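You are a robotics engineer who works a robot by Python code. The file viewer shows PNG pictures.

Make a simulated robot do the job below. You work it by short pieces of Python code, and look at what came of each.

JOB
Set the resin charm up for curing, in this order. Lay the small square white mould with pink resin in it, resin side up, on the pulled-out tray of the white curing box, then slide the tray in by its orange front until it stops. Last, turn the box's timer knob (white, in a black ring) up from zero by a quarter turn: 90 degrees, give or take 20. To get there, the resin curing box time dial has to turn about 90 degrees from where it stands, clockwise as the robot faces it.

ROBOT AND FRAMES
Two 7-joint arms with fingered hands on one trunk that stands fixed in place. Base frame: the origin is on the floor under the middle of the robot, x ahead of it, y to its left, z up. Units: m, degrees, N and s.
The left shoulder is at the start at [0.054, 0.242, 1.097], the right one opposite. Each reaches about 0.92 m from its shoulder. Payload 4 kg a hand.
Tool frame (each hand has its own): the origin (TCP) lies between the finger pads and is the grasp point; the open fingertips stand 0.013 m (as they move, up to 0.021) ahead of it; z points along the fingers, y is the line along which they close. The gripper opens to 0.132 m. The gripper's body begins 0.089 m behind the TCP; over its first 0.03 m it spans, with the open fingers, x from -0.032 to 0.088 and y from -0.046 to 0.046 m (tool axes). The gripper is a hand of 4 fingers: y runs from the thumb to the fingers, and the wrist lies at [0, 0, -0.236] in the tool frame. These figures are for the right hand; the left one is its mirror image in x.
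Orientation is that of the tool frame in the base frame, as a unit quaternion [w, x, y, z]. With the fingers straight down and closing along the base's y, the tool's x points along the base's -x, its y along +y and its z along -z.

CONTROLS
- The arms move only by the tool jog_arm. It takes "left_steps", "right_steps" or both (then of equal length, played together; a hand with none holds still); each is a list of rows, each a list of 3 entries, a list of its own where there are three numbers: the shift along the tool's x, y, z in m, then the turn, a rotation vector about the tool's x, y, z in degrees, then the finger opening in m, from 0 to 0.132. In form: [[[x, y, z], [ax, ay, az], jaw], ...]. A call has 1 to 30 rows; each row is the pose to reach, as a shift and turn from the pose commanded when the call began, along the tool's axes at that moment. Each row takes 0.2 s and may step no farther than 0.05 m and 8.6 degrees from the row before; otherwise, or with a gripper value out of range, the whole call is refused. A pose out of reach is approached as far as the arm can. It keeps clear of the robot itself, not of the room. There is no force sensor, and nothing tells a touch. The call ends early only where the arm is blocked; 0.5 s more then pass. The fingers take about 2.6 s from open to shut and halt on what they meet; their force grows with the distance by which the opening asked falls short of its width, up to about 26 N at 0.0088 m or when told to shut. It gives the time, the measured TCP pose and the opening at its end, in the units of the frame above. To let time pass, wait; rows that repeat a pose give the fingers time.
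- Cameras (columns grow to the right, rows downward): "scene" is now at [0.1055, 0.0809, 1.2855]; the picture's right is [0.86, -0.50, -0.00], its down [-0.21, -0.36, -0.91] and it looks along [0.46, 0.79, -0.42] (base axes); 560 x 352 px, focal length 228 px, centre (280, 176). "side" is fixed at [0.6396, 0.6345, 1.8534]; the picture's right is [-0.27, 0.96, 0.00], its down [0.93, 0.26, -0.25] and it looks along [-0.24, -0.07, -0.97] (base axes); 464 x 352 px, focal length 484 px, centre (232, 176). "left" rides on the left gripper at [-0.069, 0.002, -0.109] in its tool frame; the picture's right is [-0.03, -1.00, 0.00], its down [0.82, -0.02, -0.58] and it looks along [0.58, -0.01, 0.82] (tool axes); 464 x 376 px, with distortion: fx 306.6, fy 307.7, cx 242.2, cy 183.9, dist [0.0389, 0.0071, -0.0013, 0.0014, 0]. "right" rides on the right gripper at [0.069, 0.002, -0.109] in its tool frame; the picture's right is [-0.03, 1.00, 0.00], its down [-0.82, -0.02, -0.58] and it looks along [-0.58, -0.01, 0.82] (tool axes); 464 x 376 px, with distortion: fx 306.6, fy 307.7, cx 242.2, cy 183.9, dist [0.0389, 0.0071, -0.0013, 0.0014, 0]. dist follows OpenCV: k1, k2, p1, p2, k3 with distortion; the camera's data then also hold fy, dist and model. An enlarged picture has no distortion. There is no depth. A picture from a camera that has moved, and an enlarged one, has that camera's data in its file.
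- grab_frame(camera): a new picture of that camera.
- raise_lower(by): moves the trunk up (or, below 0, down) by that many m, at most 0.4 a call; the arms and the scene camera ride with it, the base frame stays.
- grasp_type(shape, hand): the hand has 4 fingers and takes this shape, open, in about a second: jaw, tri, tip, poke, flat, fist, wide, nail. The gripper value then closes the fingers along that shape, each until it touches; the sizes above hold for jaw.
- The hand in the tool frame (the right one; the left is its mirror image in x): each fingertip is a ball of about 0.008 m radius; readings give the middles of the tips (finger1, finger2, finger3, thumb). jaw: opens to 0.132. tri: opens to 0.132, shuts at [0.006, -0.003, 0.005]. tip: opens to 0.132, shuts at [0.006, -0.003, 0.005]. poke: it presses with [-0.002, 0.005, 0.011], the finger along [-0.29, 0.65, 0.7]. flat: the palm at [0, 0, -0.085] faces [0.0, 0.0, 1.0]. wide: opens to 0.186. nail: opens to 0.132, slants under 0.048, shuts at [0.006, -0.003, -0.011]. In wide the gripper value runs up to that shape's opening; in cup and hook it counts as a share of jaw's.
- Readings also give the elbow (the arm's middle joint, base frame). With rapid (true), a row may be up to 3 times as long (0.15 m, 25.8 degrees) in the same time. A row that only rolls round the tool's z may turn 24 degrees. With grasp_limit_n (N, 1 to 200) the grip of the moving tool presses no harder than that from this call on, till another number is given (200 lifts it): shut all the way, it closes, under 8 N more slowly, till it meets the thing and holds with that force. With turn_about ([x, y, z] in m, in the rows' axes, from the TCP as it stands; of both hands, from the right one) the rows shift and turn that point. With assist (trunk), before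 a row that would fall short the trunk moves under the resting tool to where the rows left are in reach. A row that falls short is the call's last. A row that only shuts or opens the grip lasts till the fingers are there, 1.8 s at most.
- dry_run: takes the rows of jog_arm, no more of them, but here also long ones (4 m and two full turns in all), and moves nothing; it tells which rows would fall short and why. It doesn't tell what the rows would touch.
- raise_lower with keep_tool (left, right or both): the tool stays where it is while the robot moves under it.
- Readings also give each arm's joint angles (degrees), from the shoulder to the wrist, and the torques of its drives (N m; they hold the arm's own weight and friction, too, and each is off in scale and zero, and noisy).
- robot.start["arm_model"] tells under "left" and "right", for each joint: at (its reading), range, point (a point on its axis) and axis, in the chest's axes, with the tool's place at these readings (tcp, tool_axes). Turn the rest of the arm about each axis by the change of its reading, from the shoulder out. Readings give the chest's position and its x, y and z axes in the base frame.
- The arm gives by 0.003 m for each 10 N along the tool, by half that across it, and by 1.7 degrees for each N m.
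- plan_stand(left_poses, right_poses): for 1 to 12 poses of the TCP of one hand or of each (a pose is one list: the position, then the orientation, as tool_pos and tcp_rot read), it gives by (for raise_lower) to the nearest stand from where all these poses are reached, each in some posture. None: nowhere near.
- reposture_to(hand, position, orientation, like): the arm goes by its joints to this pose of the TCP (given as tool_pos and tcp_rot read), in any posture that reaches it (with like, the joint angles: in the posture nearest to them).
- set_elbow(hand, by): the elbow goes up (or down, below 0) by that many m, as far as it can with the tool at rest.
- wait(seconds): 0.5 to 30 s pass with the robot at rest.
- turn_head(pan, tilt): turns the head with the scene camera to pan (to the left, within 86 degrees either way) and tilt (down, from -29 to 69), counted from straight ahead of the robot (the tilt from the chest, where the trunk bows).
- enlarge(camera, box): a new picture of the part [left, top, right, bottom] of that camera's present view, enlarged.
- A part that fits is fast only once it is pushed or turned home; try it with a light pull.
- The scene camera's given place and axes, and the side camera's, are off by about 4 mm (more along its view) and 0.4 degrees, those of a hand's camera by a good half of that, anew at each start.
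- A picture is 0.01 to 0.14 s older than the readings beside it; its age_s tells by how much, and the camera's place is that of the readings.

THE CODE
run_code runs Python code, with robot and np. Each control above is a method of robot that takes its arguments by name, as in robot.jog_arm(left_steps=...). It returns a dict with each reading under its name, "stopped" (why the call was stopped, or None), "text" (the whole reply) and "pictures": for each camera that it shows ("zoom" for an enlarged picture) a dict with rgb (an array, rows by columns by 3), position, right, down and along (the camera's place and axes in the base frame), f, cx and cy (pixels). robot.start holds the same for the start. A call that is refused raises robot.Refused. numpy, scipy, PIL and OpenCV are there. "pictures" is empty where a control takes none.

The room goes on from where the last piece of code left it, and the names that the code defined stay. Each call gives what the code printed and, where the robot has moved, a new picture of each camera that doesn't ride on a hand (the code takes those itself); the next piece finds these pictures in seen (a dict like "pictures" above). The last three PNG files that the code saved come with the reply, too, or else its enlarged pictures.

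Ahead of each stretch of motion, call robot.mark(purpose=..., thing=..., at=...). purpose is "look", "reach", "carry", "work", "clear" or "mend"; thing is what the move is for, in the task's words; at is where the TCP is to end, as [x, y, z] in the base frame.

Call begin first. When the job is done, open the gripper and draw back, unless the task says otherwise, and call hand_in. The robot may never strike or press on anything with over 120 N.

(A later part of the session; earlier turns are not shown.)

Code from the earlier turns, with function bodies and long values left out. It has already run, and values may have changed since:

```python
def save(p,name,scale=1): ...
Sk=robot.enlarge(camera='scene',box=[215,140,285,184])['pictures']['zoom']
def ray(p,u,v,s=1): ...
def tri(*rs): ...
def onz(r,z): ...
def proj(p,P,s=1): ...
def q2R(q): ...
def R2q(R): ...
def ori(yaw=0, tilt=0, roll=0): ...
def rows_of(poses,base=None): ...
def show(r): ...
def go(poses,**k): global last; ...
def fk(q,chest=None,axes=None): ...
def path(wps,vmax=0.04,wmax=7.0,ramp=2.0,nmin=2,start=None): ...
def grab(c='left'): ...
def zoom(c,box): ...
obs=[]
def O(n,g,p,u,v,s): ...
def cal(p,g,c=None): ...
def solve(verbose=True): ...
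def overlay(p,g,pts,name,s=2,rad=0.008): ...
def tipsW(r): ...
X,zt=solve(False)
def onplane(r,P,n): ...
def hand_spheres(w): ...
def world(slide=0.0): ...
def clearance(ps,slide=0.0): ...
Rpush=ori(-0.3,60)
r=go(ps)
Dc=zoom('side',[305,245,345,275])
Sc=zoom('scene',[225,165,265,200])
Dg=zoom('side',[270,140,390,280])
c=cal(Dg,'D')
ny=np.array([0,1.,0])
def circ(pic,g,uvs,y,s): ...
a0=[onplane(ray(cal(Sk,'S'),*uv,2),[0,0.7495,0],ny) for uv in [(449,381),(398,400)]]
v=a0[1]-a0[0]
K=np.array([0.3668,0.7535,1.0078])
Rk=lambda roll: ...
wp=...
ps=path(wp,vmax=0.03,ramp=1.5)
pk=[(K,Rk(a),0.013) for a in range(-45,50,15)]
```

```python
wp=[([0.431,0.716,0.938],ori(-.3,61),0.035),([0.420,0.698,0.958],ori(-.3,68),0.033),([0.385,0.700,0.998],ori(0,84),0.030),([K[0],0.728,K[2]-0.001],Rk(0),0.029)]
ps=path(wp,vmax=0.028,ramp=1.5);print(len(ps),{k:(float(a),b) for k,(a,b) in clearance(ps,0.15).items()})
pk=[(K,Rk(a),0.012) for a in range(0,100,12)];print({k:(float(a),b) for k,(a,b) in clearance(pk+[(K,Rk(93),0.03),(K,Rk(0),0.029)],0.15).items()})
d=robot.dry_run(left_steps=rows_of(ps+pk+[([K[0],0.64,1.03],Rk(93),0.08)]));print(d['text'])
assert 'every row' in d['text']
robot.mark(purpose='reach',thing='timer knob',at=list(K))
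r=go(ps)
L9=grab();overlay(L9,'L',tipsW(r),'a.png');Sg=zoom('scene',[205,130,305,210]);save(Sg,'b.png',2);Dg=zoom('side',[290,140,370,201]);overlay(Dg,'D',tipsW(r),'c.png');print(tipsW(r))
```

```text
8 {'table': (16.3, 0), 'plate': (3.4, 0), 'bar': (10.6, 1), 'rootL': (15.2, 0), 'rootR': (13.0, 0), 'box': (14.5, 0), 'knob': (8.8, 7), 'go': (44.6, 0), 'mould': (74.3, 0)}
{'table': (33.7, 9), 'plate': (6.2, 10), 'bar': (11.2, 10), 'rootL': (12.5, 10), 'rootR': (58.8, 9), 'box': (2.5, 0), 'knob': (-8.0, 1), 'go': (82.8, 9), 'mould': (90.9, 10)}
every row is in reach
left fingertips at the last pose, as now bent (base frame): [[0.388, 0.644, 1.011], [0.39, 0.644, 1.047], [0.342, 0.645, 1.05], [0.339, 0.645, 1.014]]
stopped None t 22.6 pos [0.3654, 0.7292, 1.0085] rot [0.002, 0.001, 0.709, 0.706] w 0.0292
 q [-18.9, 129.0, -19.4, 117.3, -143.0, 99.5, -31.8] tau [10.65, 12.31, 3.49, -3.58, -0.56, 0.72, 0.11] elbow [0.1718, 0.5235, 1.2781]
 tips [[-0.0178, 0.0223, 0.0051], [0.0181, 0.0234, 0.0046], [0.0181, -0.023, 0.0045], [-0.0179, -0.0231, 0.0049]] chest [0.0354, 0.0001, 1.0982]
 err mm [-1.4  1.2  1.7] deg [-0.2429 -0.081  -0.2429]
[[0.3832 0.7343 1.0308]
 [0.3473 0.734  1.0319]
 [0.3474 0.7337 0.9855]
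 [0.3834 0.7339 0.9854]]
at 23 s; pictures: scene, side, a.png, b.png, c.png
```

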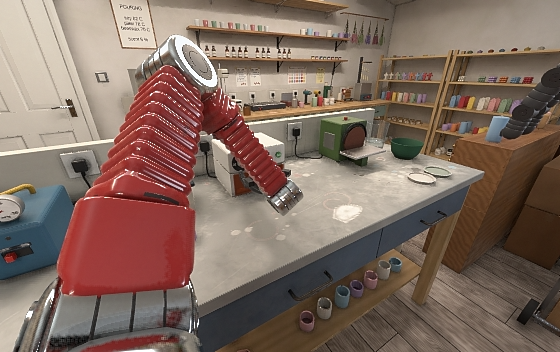

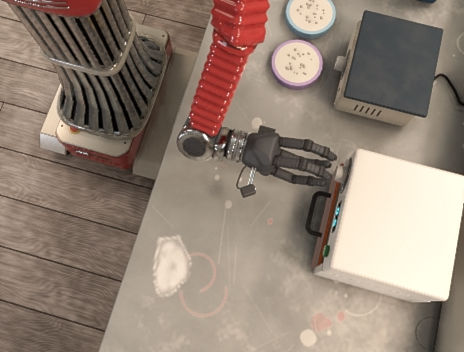

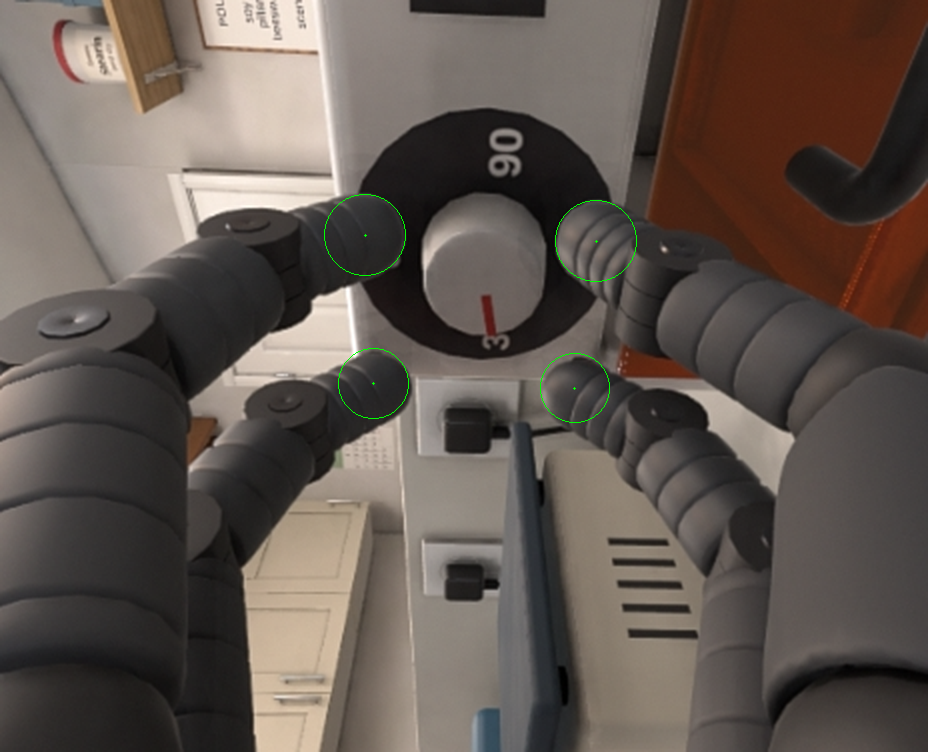

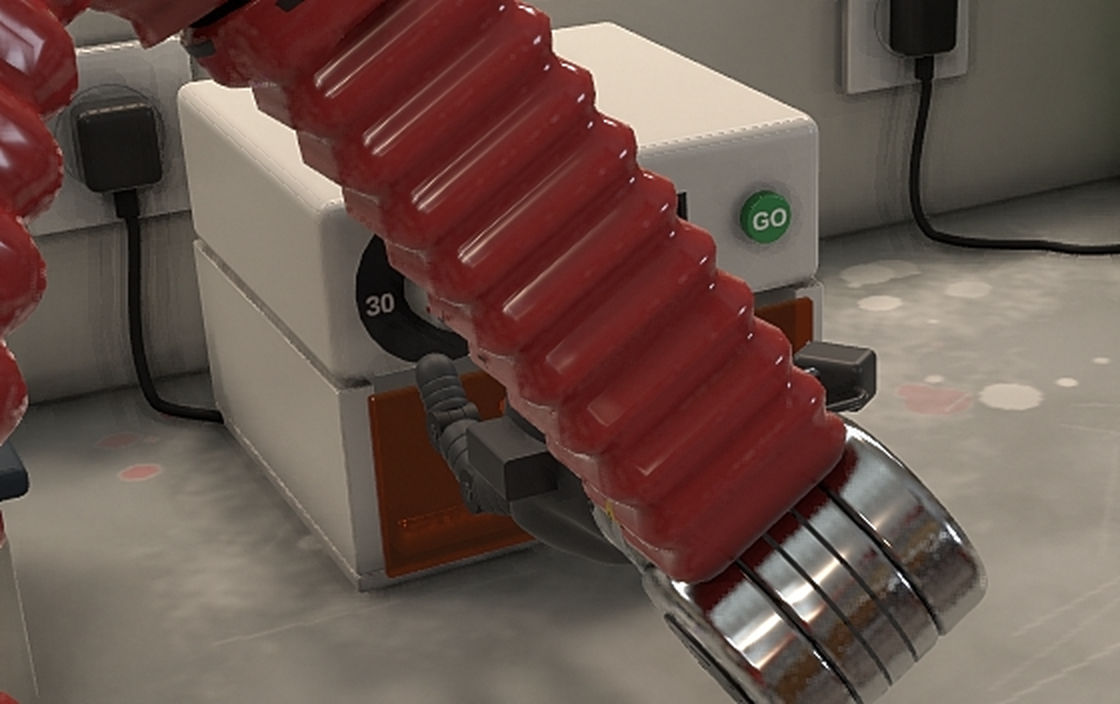

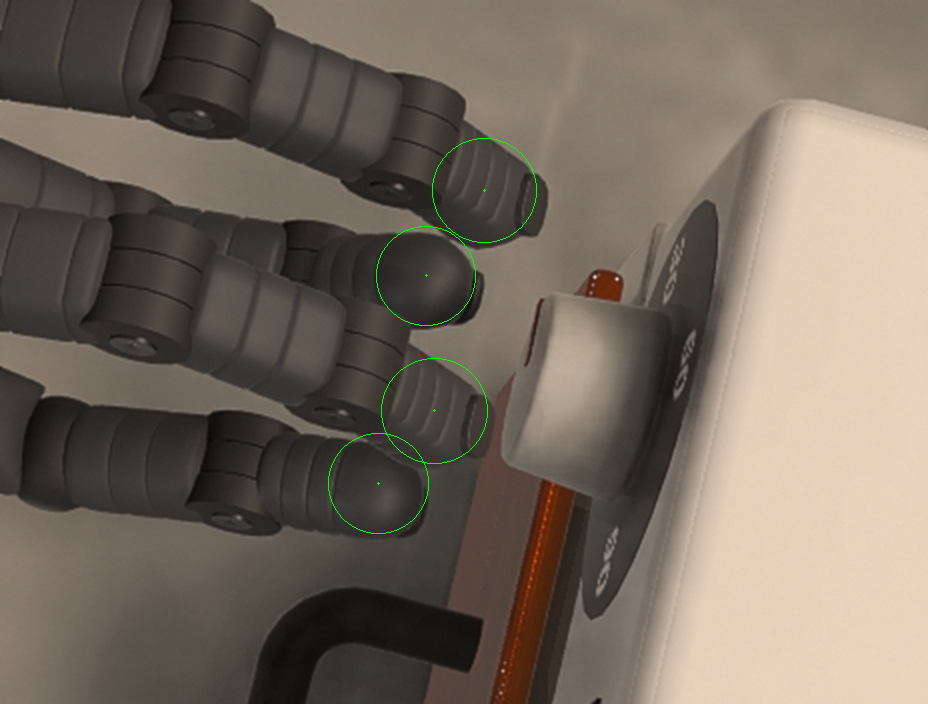

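```python
for n,uv in [('90',(506,153)),('knob red inner',(487,296)),('knob red outer',(491,336))]:
    print(n,proj(cal(L9,'L'),X[n],2),uv,tri(*([ray(cal(L9,'L'),*uv,2)]+[ray(cal(o[2],o[1]),*o[3:]) for o in obs if o[0]==n])))
Lk=zoom('left',[170,45,315,190]);save(Lk,'a.png',2)
th=np.radians(np.arange(0,360,15))
overlay(Lk,'L',[np.array([0.3668+0.014*np.cos(t),0.7497,1.0078+0.014*np.sin(t)]) for t in th]+[np.array([0.3667+0.0342*np.cos(t),0.7688,1.008+0.0342*np.sin(t)]) for t in th],'a.png',2,0.0003)
```

```text
90 [502.1266 145.3621] (506, 153) (array([0.3908, 0.7687, 1.0027]), [0.0011, 0.0008, 0.0005])
knob red inner [483.564  286.4942] (487, 296) (array([0.3638, 0.7492, 1.0065]), [0.0014, 0.0008, 0.0009])
knob red outer [489.04   329.1044] (491, 336) (array([0.3525, 0.7491, 1.005 ]), [0.001, 0.0006, 0.0007])
at 23 s; pictures: a.png
```

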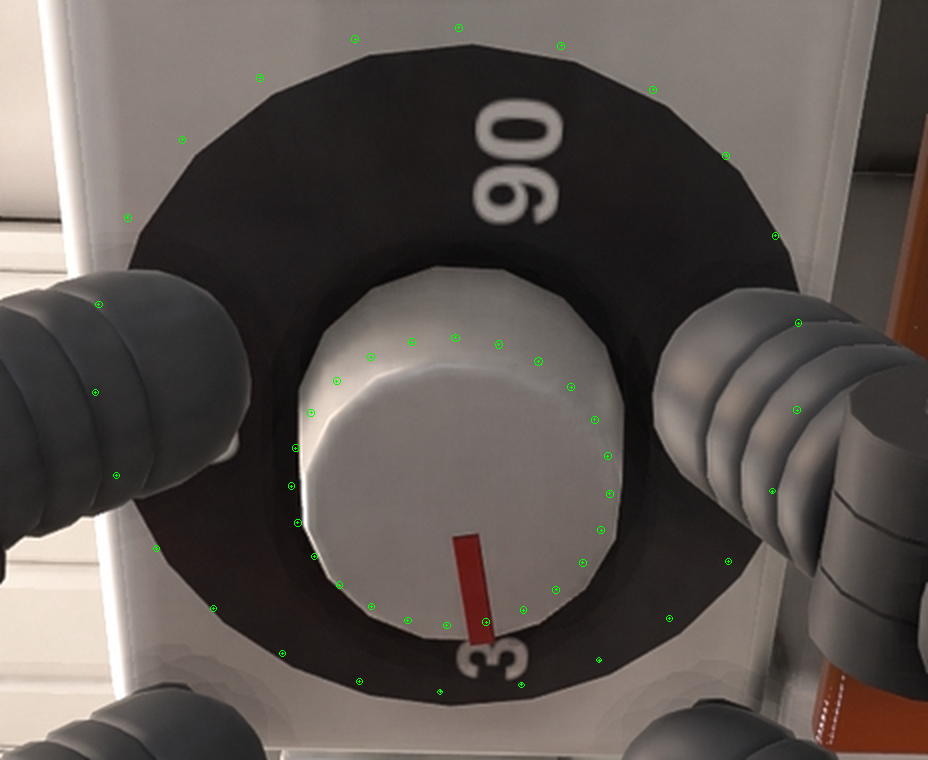

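```python
Kc=np.array([0.3665,0.7515,1.0060])
ps=path([(Kc,Rk(0),0.027)],vmax=0.012,ramp=1.0)+[(Kc,Rk(0),0.0)]
robot.mark(purpose='reach',thing='timer knob',at=list(Kc))
r=go(ps,grasp_limit_n=14)
L10=grab();overlay(L10,'L',tipsW(r),'a.png');Dg=zoom('side',[290,140,370,201]);overlay(Dg,'D',tipsW(r),'c.png');print(tipsW(r))
```

```text
stopped None t 25.1 pos [0.3652, 0.7523, 1.008] rot [0.002, 0.001, 0.708, 0.706] w 0.003
 q [-18.3, 128.4, -21.7, 113.9, -144.5, 95.8, -32.7] tau [10.7, 13.12, 3.48, -3.05, -0.11, 0.43, 0.08] elbow [0.1714, 0.5272, 1.2747]
 tips [[-0.0188, 0.0069, 0.0042], [0.0178, 0.0085, 0.0056], [0.0181, -0.0112, 0.0051], [-0.0191, -0.0063, 0.0035]] chest [0.0352, -0.0, 1.0983]
 err mm [-1.3  0.8  2. ] deg [-0.1621 -0.081  -0.2431]
[[0.384  0.7564 1.0149]
 [0.3474 0.758  1.0165]
 [0.3471 0.7574 0.9968]
 [0.3843 0.7557 1.0017]]
at 25 s; pictures: scene, side, a.png, c.png
```

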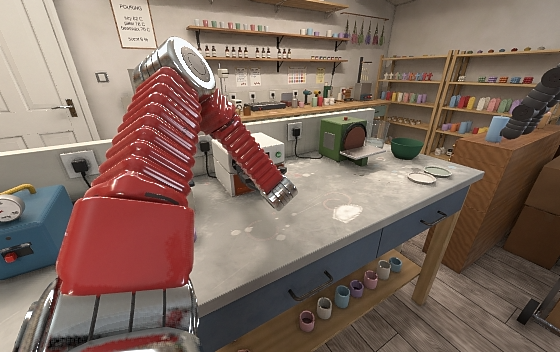

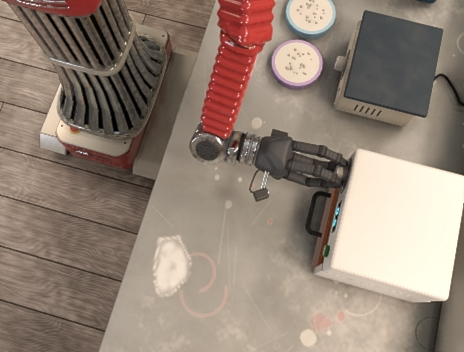

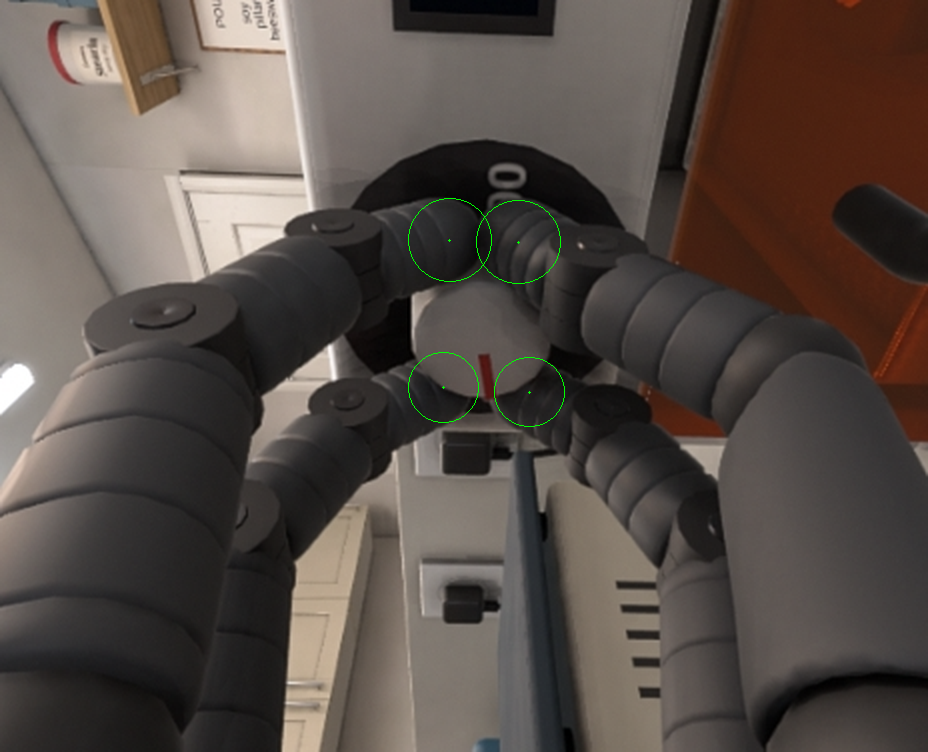

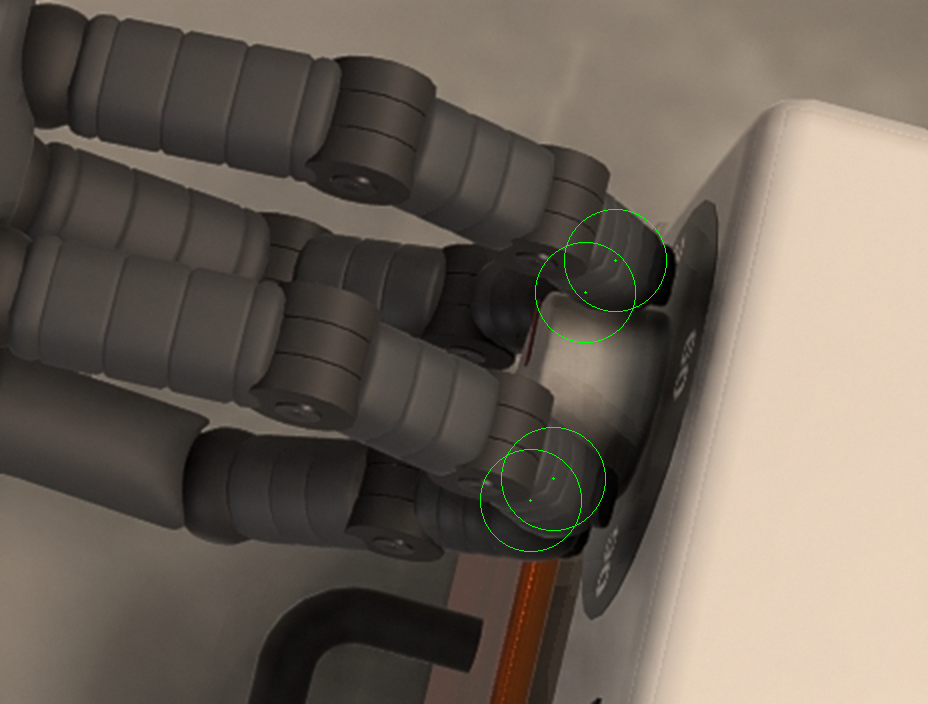

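```python
ps=path([(Kc,Rk(91),0.0)],wmax=11,ramp=1.5);print(len(ps))
robot.mark(purpose='work',thing='timer knob',at=list(Kc))
r=go(ps)
L11=grab();save(L11,'a.png',2);Dg=zoom('side',[290,140,400,250]);save(Dg,'b.png',2);Sg=zoom('scene',[205,130,305,210]);save(Sg,'c.png',2)
```

```text
10
stopped None t 27.5 pos [0.3668, 0.7512, 1.0064] rot [-0.502, 0.504, 0.495, 0.499] w 0.002
 q [-23.0, 135.7, -23.9, 113.8, -139.5, 90.9, -116.8] tau [10.81, 10.09, 1.19, -2.77, 0.82, 1.04, -0.01] elbow [0.2022, 0.4986, 1.2947]
 tips [[-0.0188, 0.0069, 0.0042], [0.0179, 0.0044, 0.0052], [0.0177, -0.0098, 0.0035], [-0.02, -0.0047, 0.003]] chest [0.037, 0.0, 1.0983]
 err mm [ 0.3 -0.3  0.4] deg [ 0.1116 -0.3125 -0.3448]
at 28 s; pictures: scene, side, a.png, b.png, c.png
```

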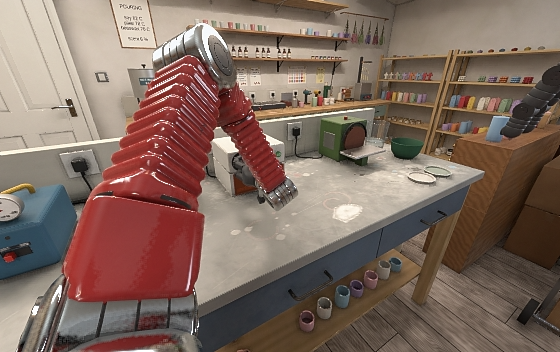

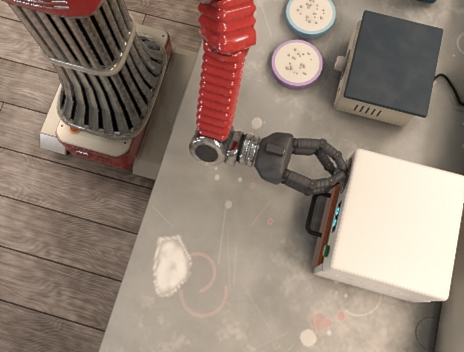

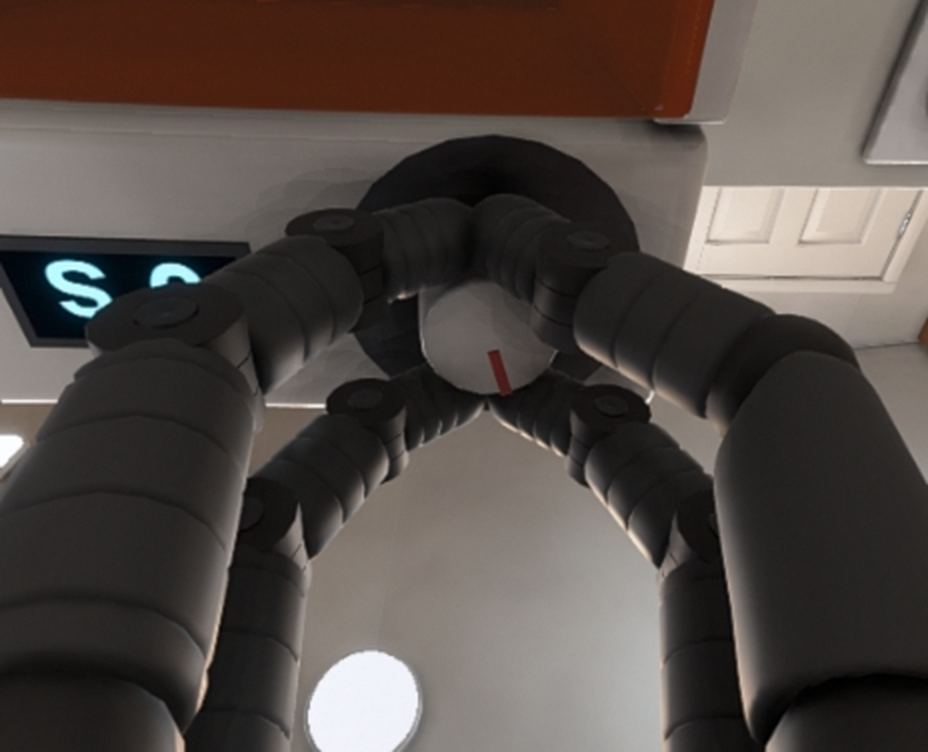

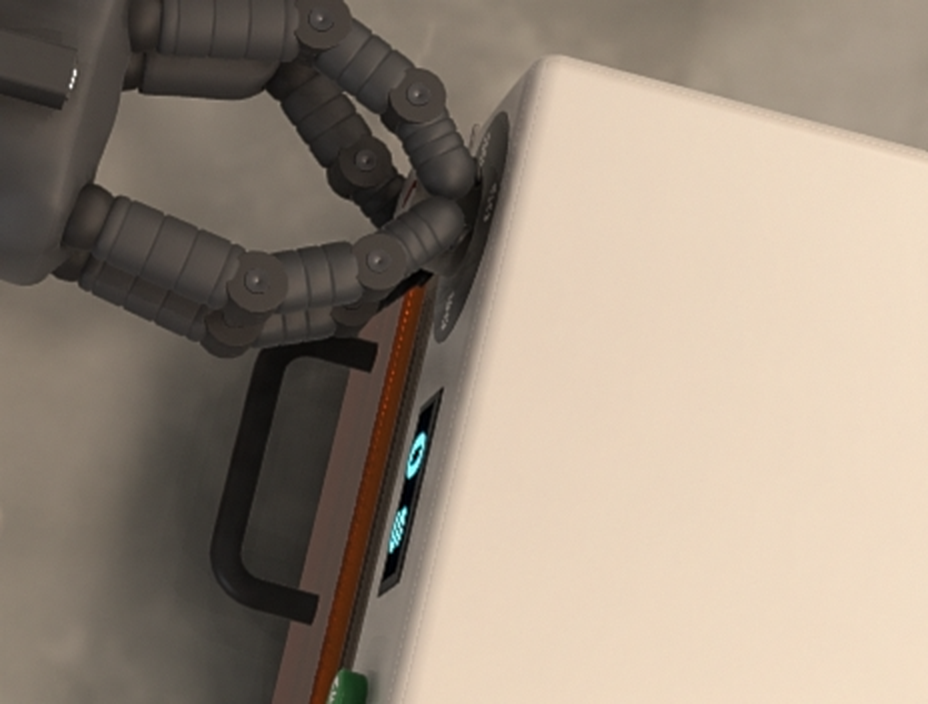

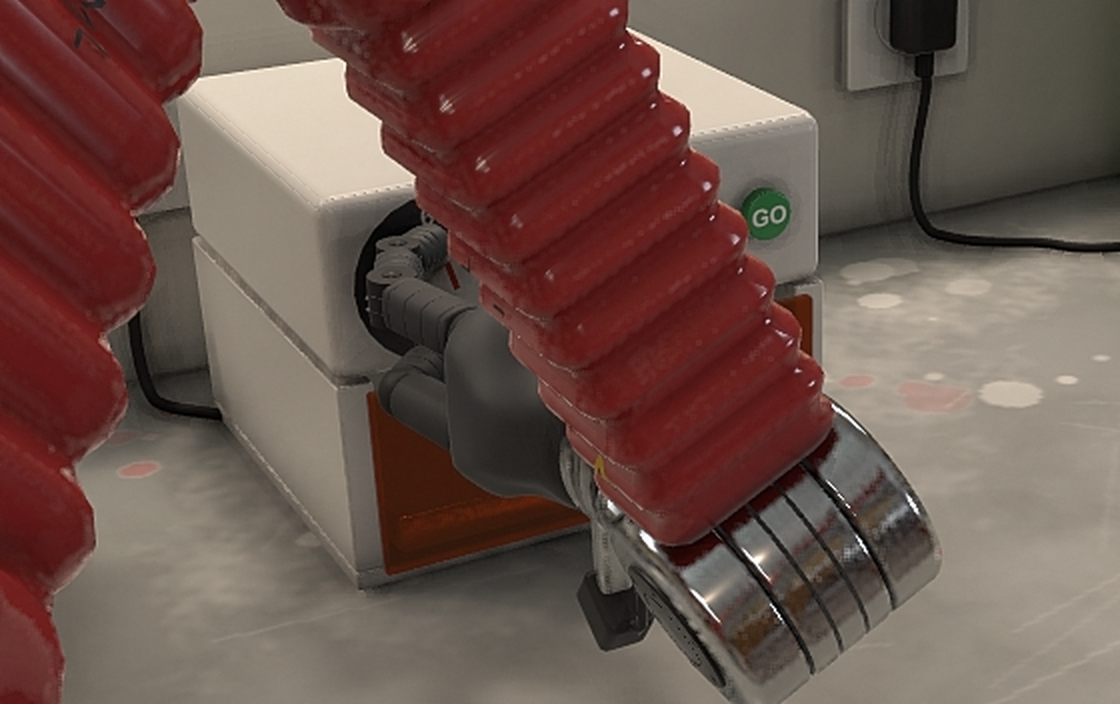

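```python
def pointer(p,g,box=None):
    a=p['rgb'].astype(int);m=(a[...,0]>60)&(a[...,0]>2.0*a[...,1])&(a[...,0]>2.0*a[...,2])
    vs,us=np.nonzero(m);c=cal(p,g)
    P=np.array([onplane(ray(c,u+.5,v+.5),[0,0.7493,0],ny) for u,v in zip(us,vs)])[:,[0,2]]
    P=P[np.linalg.norm(P-[0.366,1.0072],axis=1)<0.019];mu=P.mean(0);d=np.linalg.svd(P-mu,full_matrices=False)[2][0]
    if d@(mu-[0.366,1.0072])<0:d=-d
    return round(float(np.degrees(np.arctan2(*d))),1),len(P),mu
Lk2=zoom('left',[195,125,295,215]);save(Lk2,'a.png',2)
print('before',pointer(Lk,'L'),pointer(Sk,'S'),'now',pointer(Lk2,'L'))
```

```text
before (-100.2, 671, array([0.3569, 1.0054])) (-100.1, 125, array([0.3586, 1.0062])) now (-16.2, 2244, array([0.3641, 1.014 ]))
at 28 s; pictures: a.png
```

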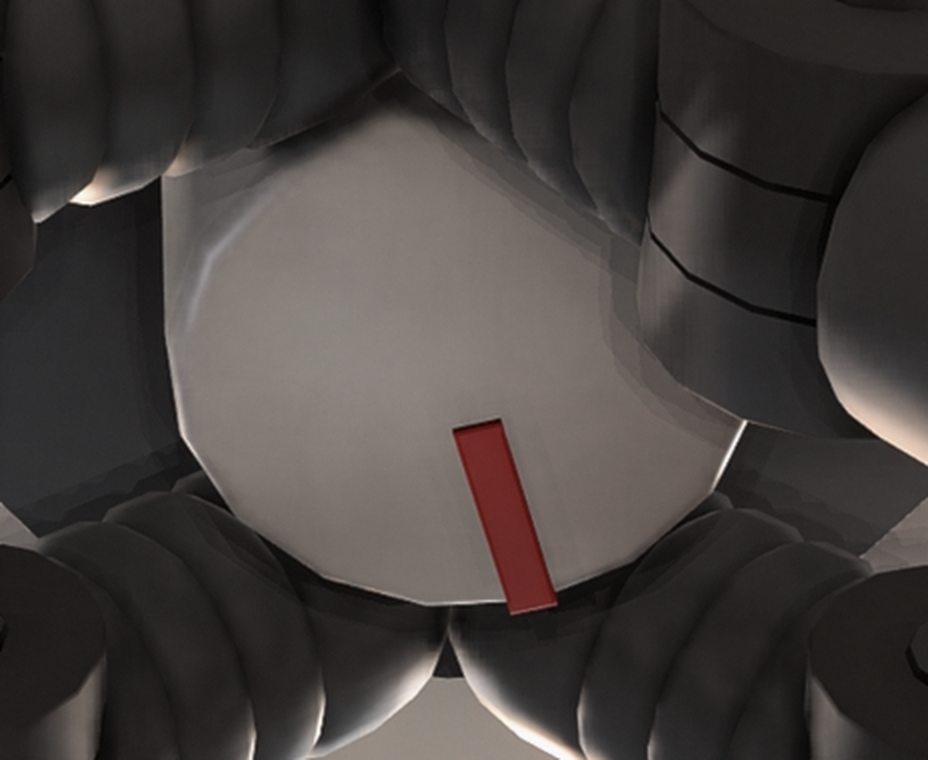

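```python
robot.mark(purpose='work',thing='timer knob',at=list(Kc))
r=go([(Kc,Rk(97),0.0)])
print(pointer(zoom('left',[195,125,295,215]),'L'))
st={'p':Kc,'R':Rk(97),'j':0.028}
ps=[(Kc,Rk(97),0.028)]+path([([0.3665,0.722,1.0065],Rk(97),0.034),([0.372,0.675,1.025],ori(0,85,94),0.08),([0.385,0.62,1.06],ori(0,74,88),0.132)],vmax=0.026,ramp=2,start=st)
print(len(ps),{k:(float(a),b) for k,(a,b) in clearance(ps,0.15).items()})
d=robot.dry_run(left_steps=rows_of(ps));print(d['text'])
assert 'every row' in d['text']
robot.mark(purpose='clear',thing='timer knob',at=[0.385,0.62,1.06])
r=go(ps)
L12=grab();save(L12,'a.png',2);Dg=zoom('side',[270,140,390,280]);save(Dg,'b.png',2);Sg=zoom('scene',[205,130,305,210]);save(Sg,'c.png',2)
```

```text
stopped None t 28.2 pos [0.3668, 0.7512, 1.0062] rot [-0.528, 0.53, 0.468, 0.47] w 0.002
 q [-22.9, 135.8, -24.0, 113.8, -139.3, 90.7, -123.1] tau [11.43, 11.52, 1.09, -3.0, 0.75, 1.35, -0.02] elbow [0.2037, 0.4985, 1.2914]
 tips [[-0.0188, 0.0069, 0.0042], [0.0179, 0.0044, 0.0052], [0.0177, -0.0098, 0.0035], [-0.0207, -0.0045, 0.0026]] chest [0.0372, 0.0, 1.0979]
 err mm [ 0.3 -0.3  0.2] deg [-0.014  -0.119  -0.2288]
(-10.3, 2243, array([0.3634, 1.0143]))
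9 {'table': (32.4, 1), 'plate': (9.3, 0), 'bar': (30.5, 0), 'rootL': (31.6, 0), 'rootR': (58.1, 0), 'box': (4.5, 0), 'knob': (-3.3, 0), 'go': (83.5, 0), 'mould': (92.4, 0)}
every row is in reach
left fingertips at the last pose, as now bent (base frame): [[0.392, 0.619, 1.042], [0.389, 0.63, 1.077], [0.374, 0.629, 1.076], [0.381, 0.618, 1.04]]
stopped None t 31.1 pos [0.3848, 0.6193, 1.0603] rot [-0.416, 0.555, 0.574, 0.434] w 0.0719
 q [-7.1, 136.5, -5.6, 126.2, -118.5, 98.6, -129.3] tau [11.05, 10.32, 4.58, -3.4, -0.49, 0.59, 0.03] elbow [0.1503, 0.4872, 1.3345]
 tips [[-0.018, 0.0437, 0.0062], [0.0182, 0.044, 0.0058], [0.0179, -0.0432, 0.0068], [-0.0176, -0.0439, 0.0051]] chest [0.0369, -0.0003, 1.098]
 err mm [-0.2 -0.7  0.3] deg [-0.0452 -0.1703 -0.2001]
at 32 s; pictures: scene, side, a.png, b.png, c.png
```

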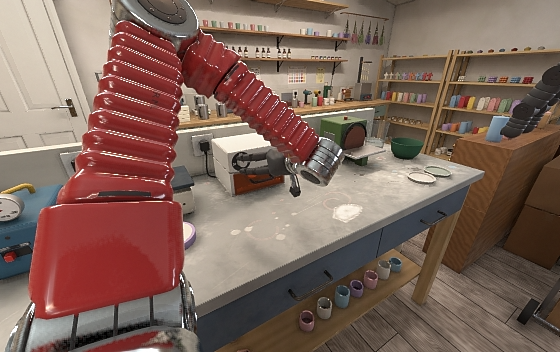

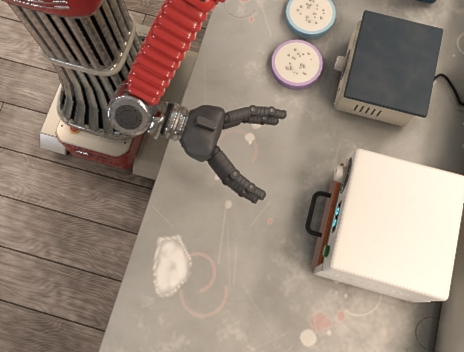

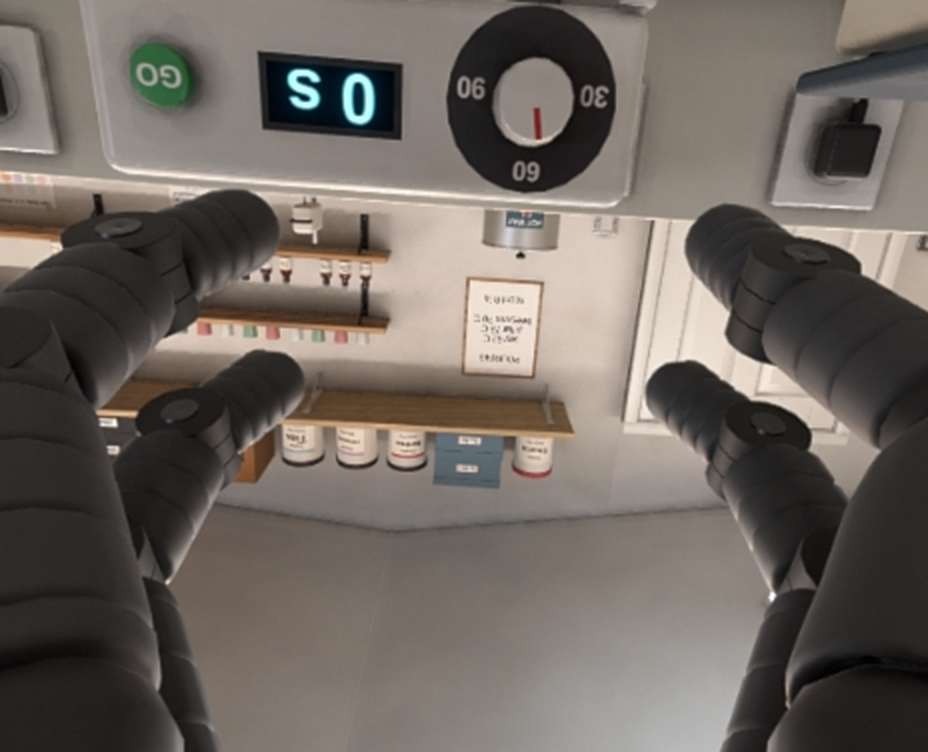

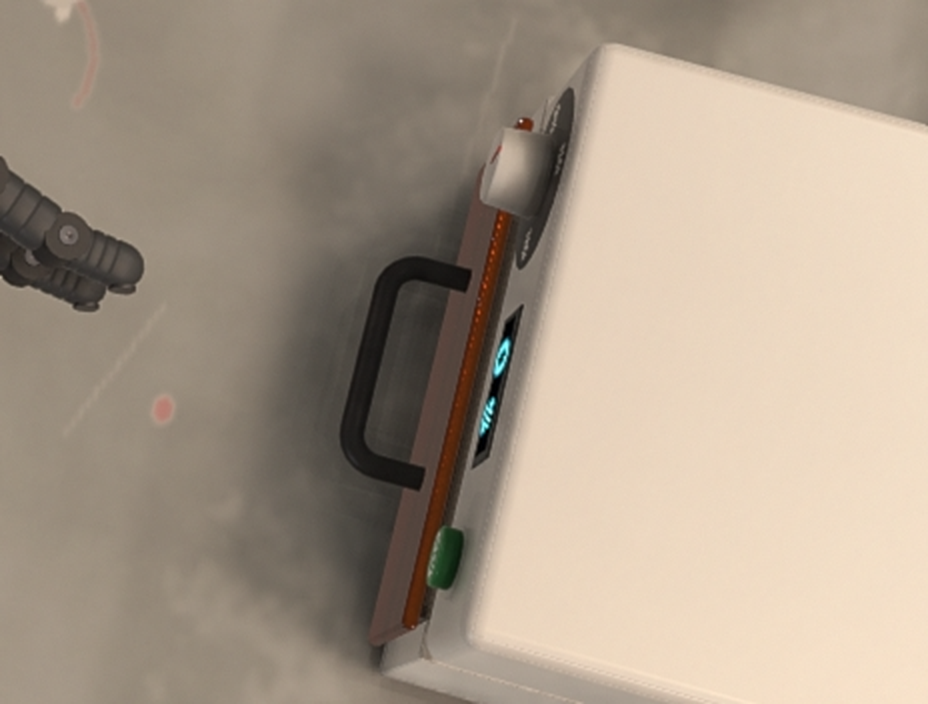

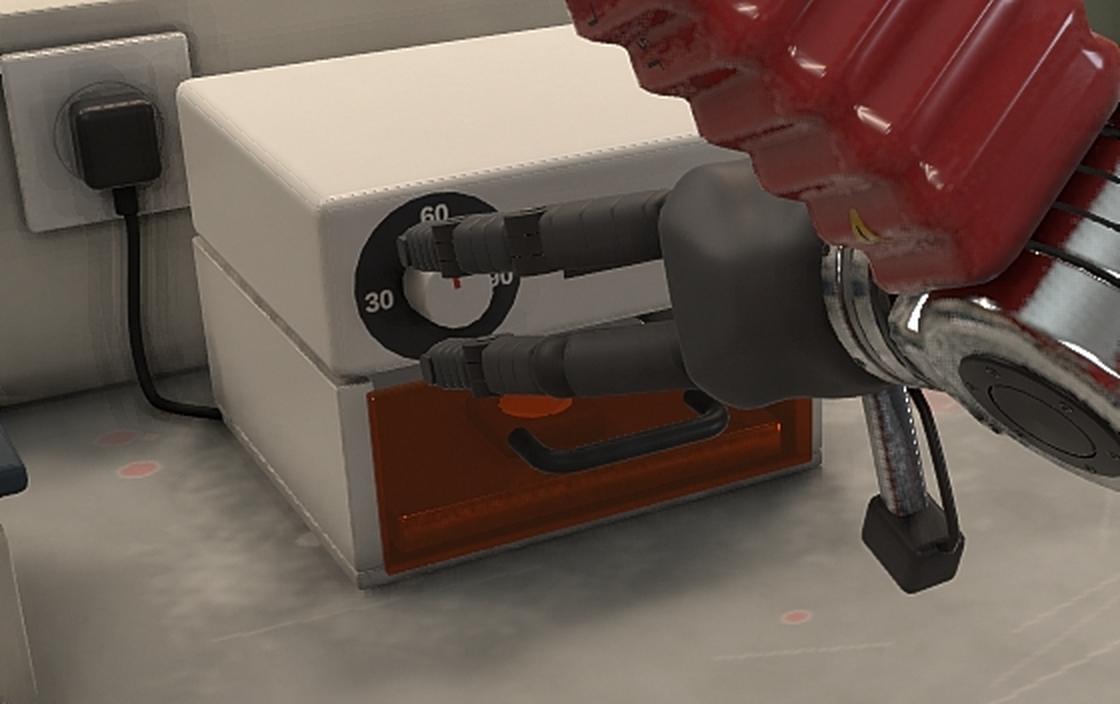

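```python
Lk3=zoom('left',[215,0,320,100]);print('pointer',pointer(Lk3,'L'));save(Lk3,'a.png',1.5)
Dg=zoom('side',[270,140,390,280]);print(onz(ray(cal(Dg,'D'),512,781,2.5),0.9681));save(Dg,'b.png',2.5)
save(zoom('scene',[230,160,285,195]),'c.png',2)
```

```text
pointer (-9.2, 694, array([0.3639, 1.0141]))
[0.5295 0.7641 0.9681]
at 32 s; pictures: a.png, b.png, c.png
```

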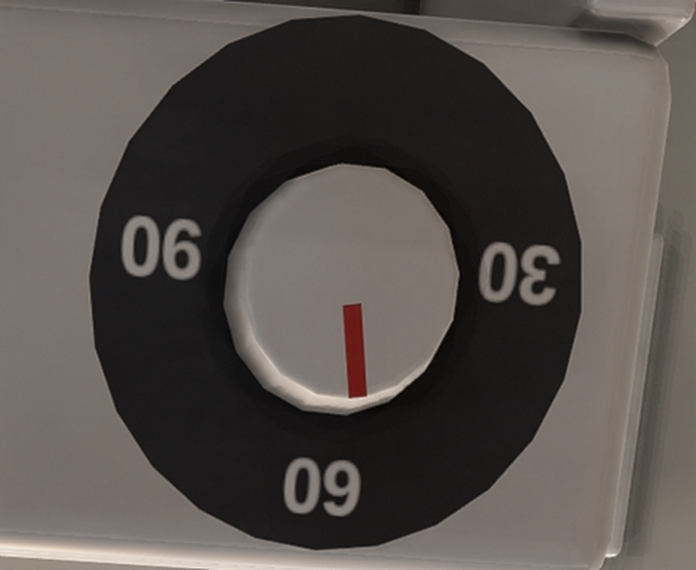

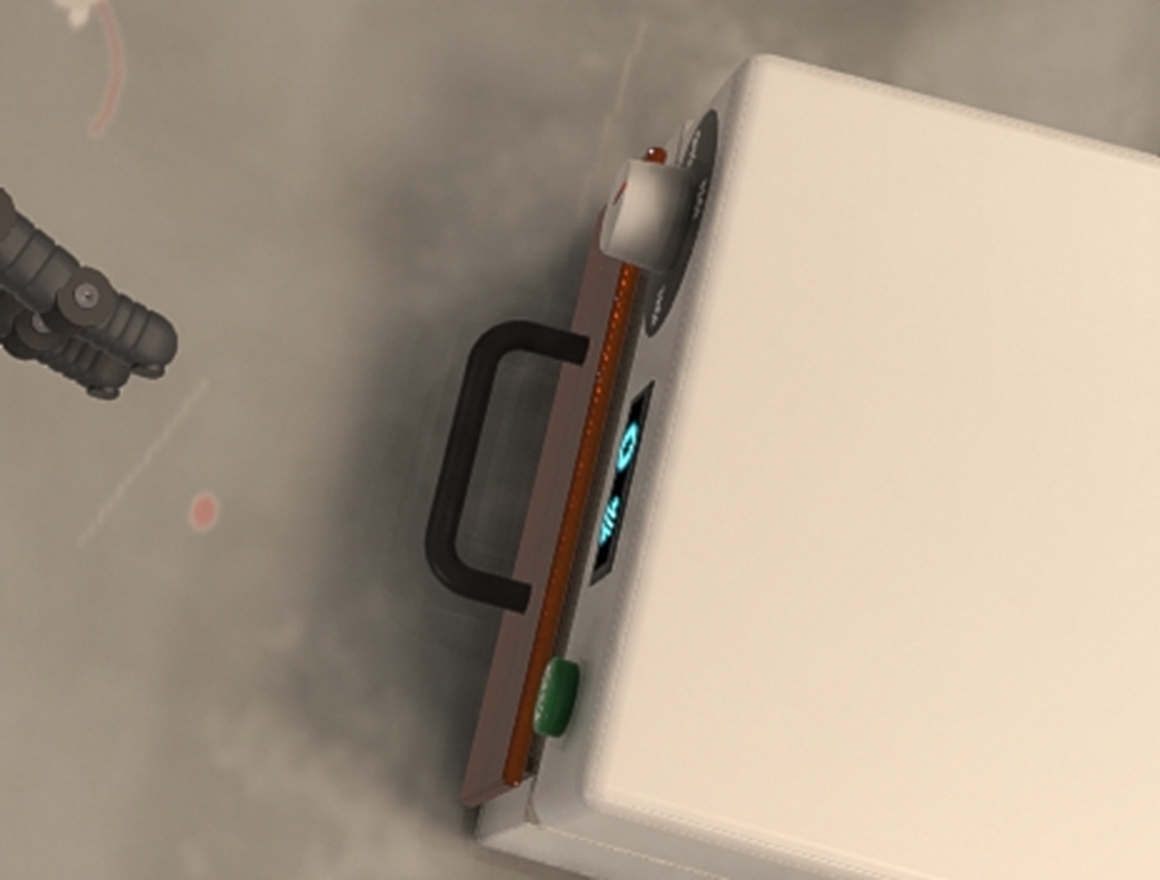

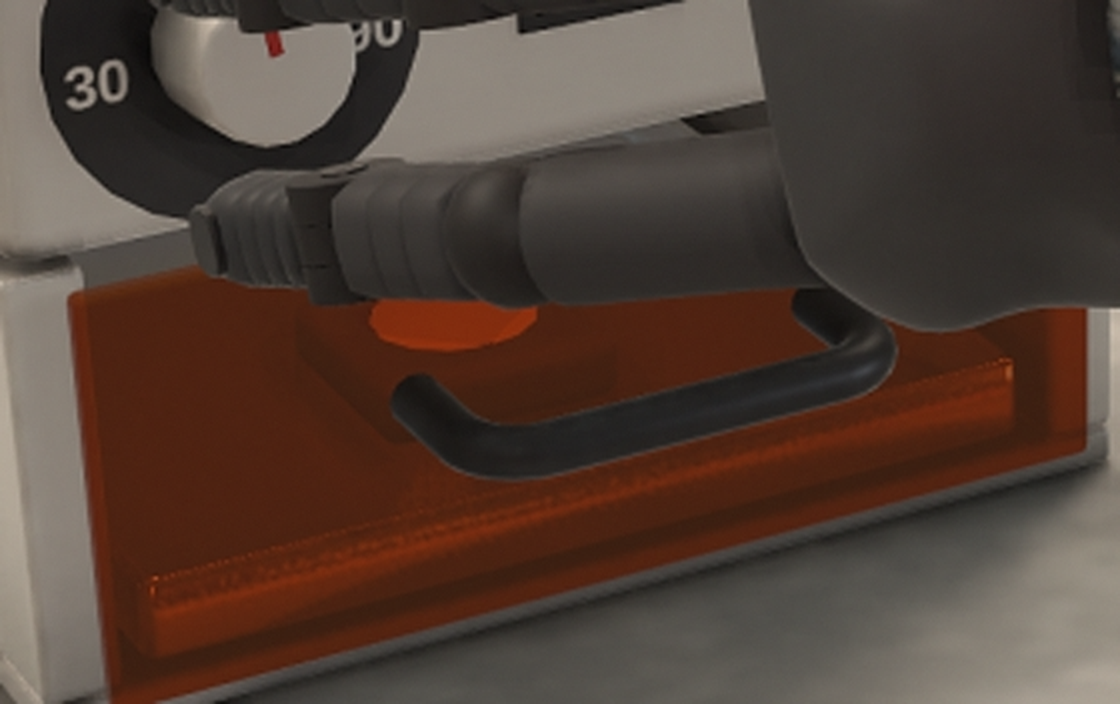

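Request:
hand_in()

```text
Handed in.
```

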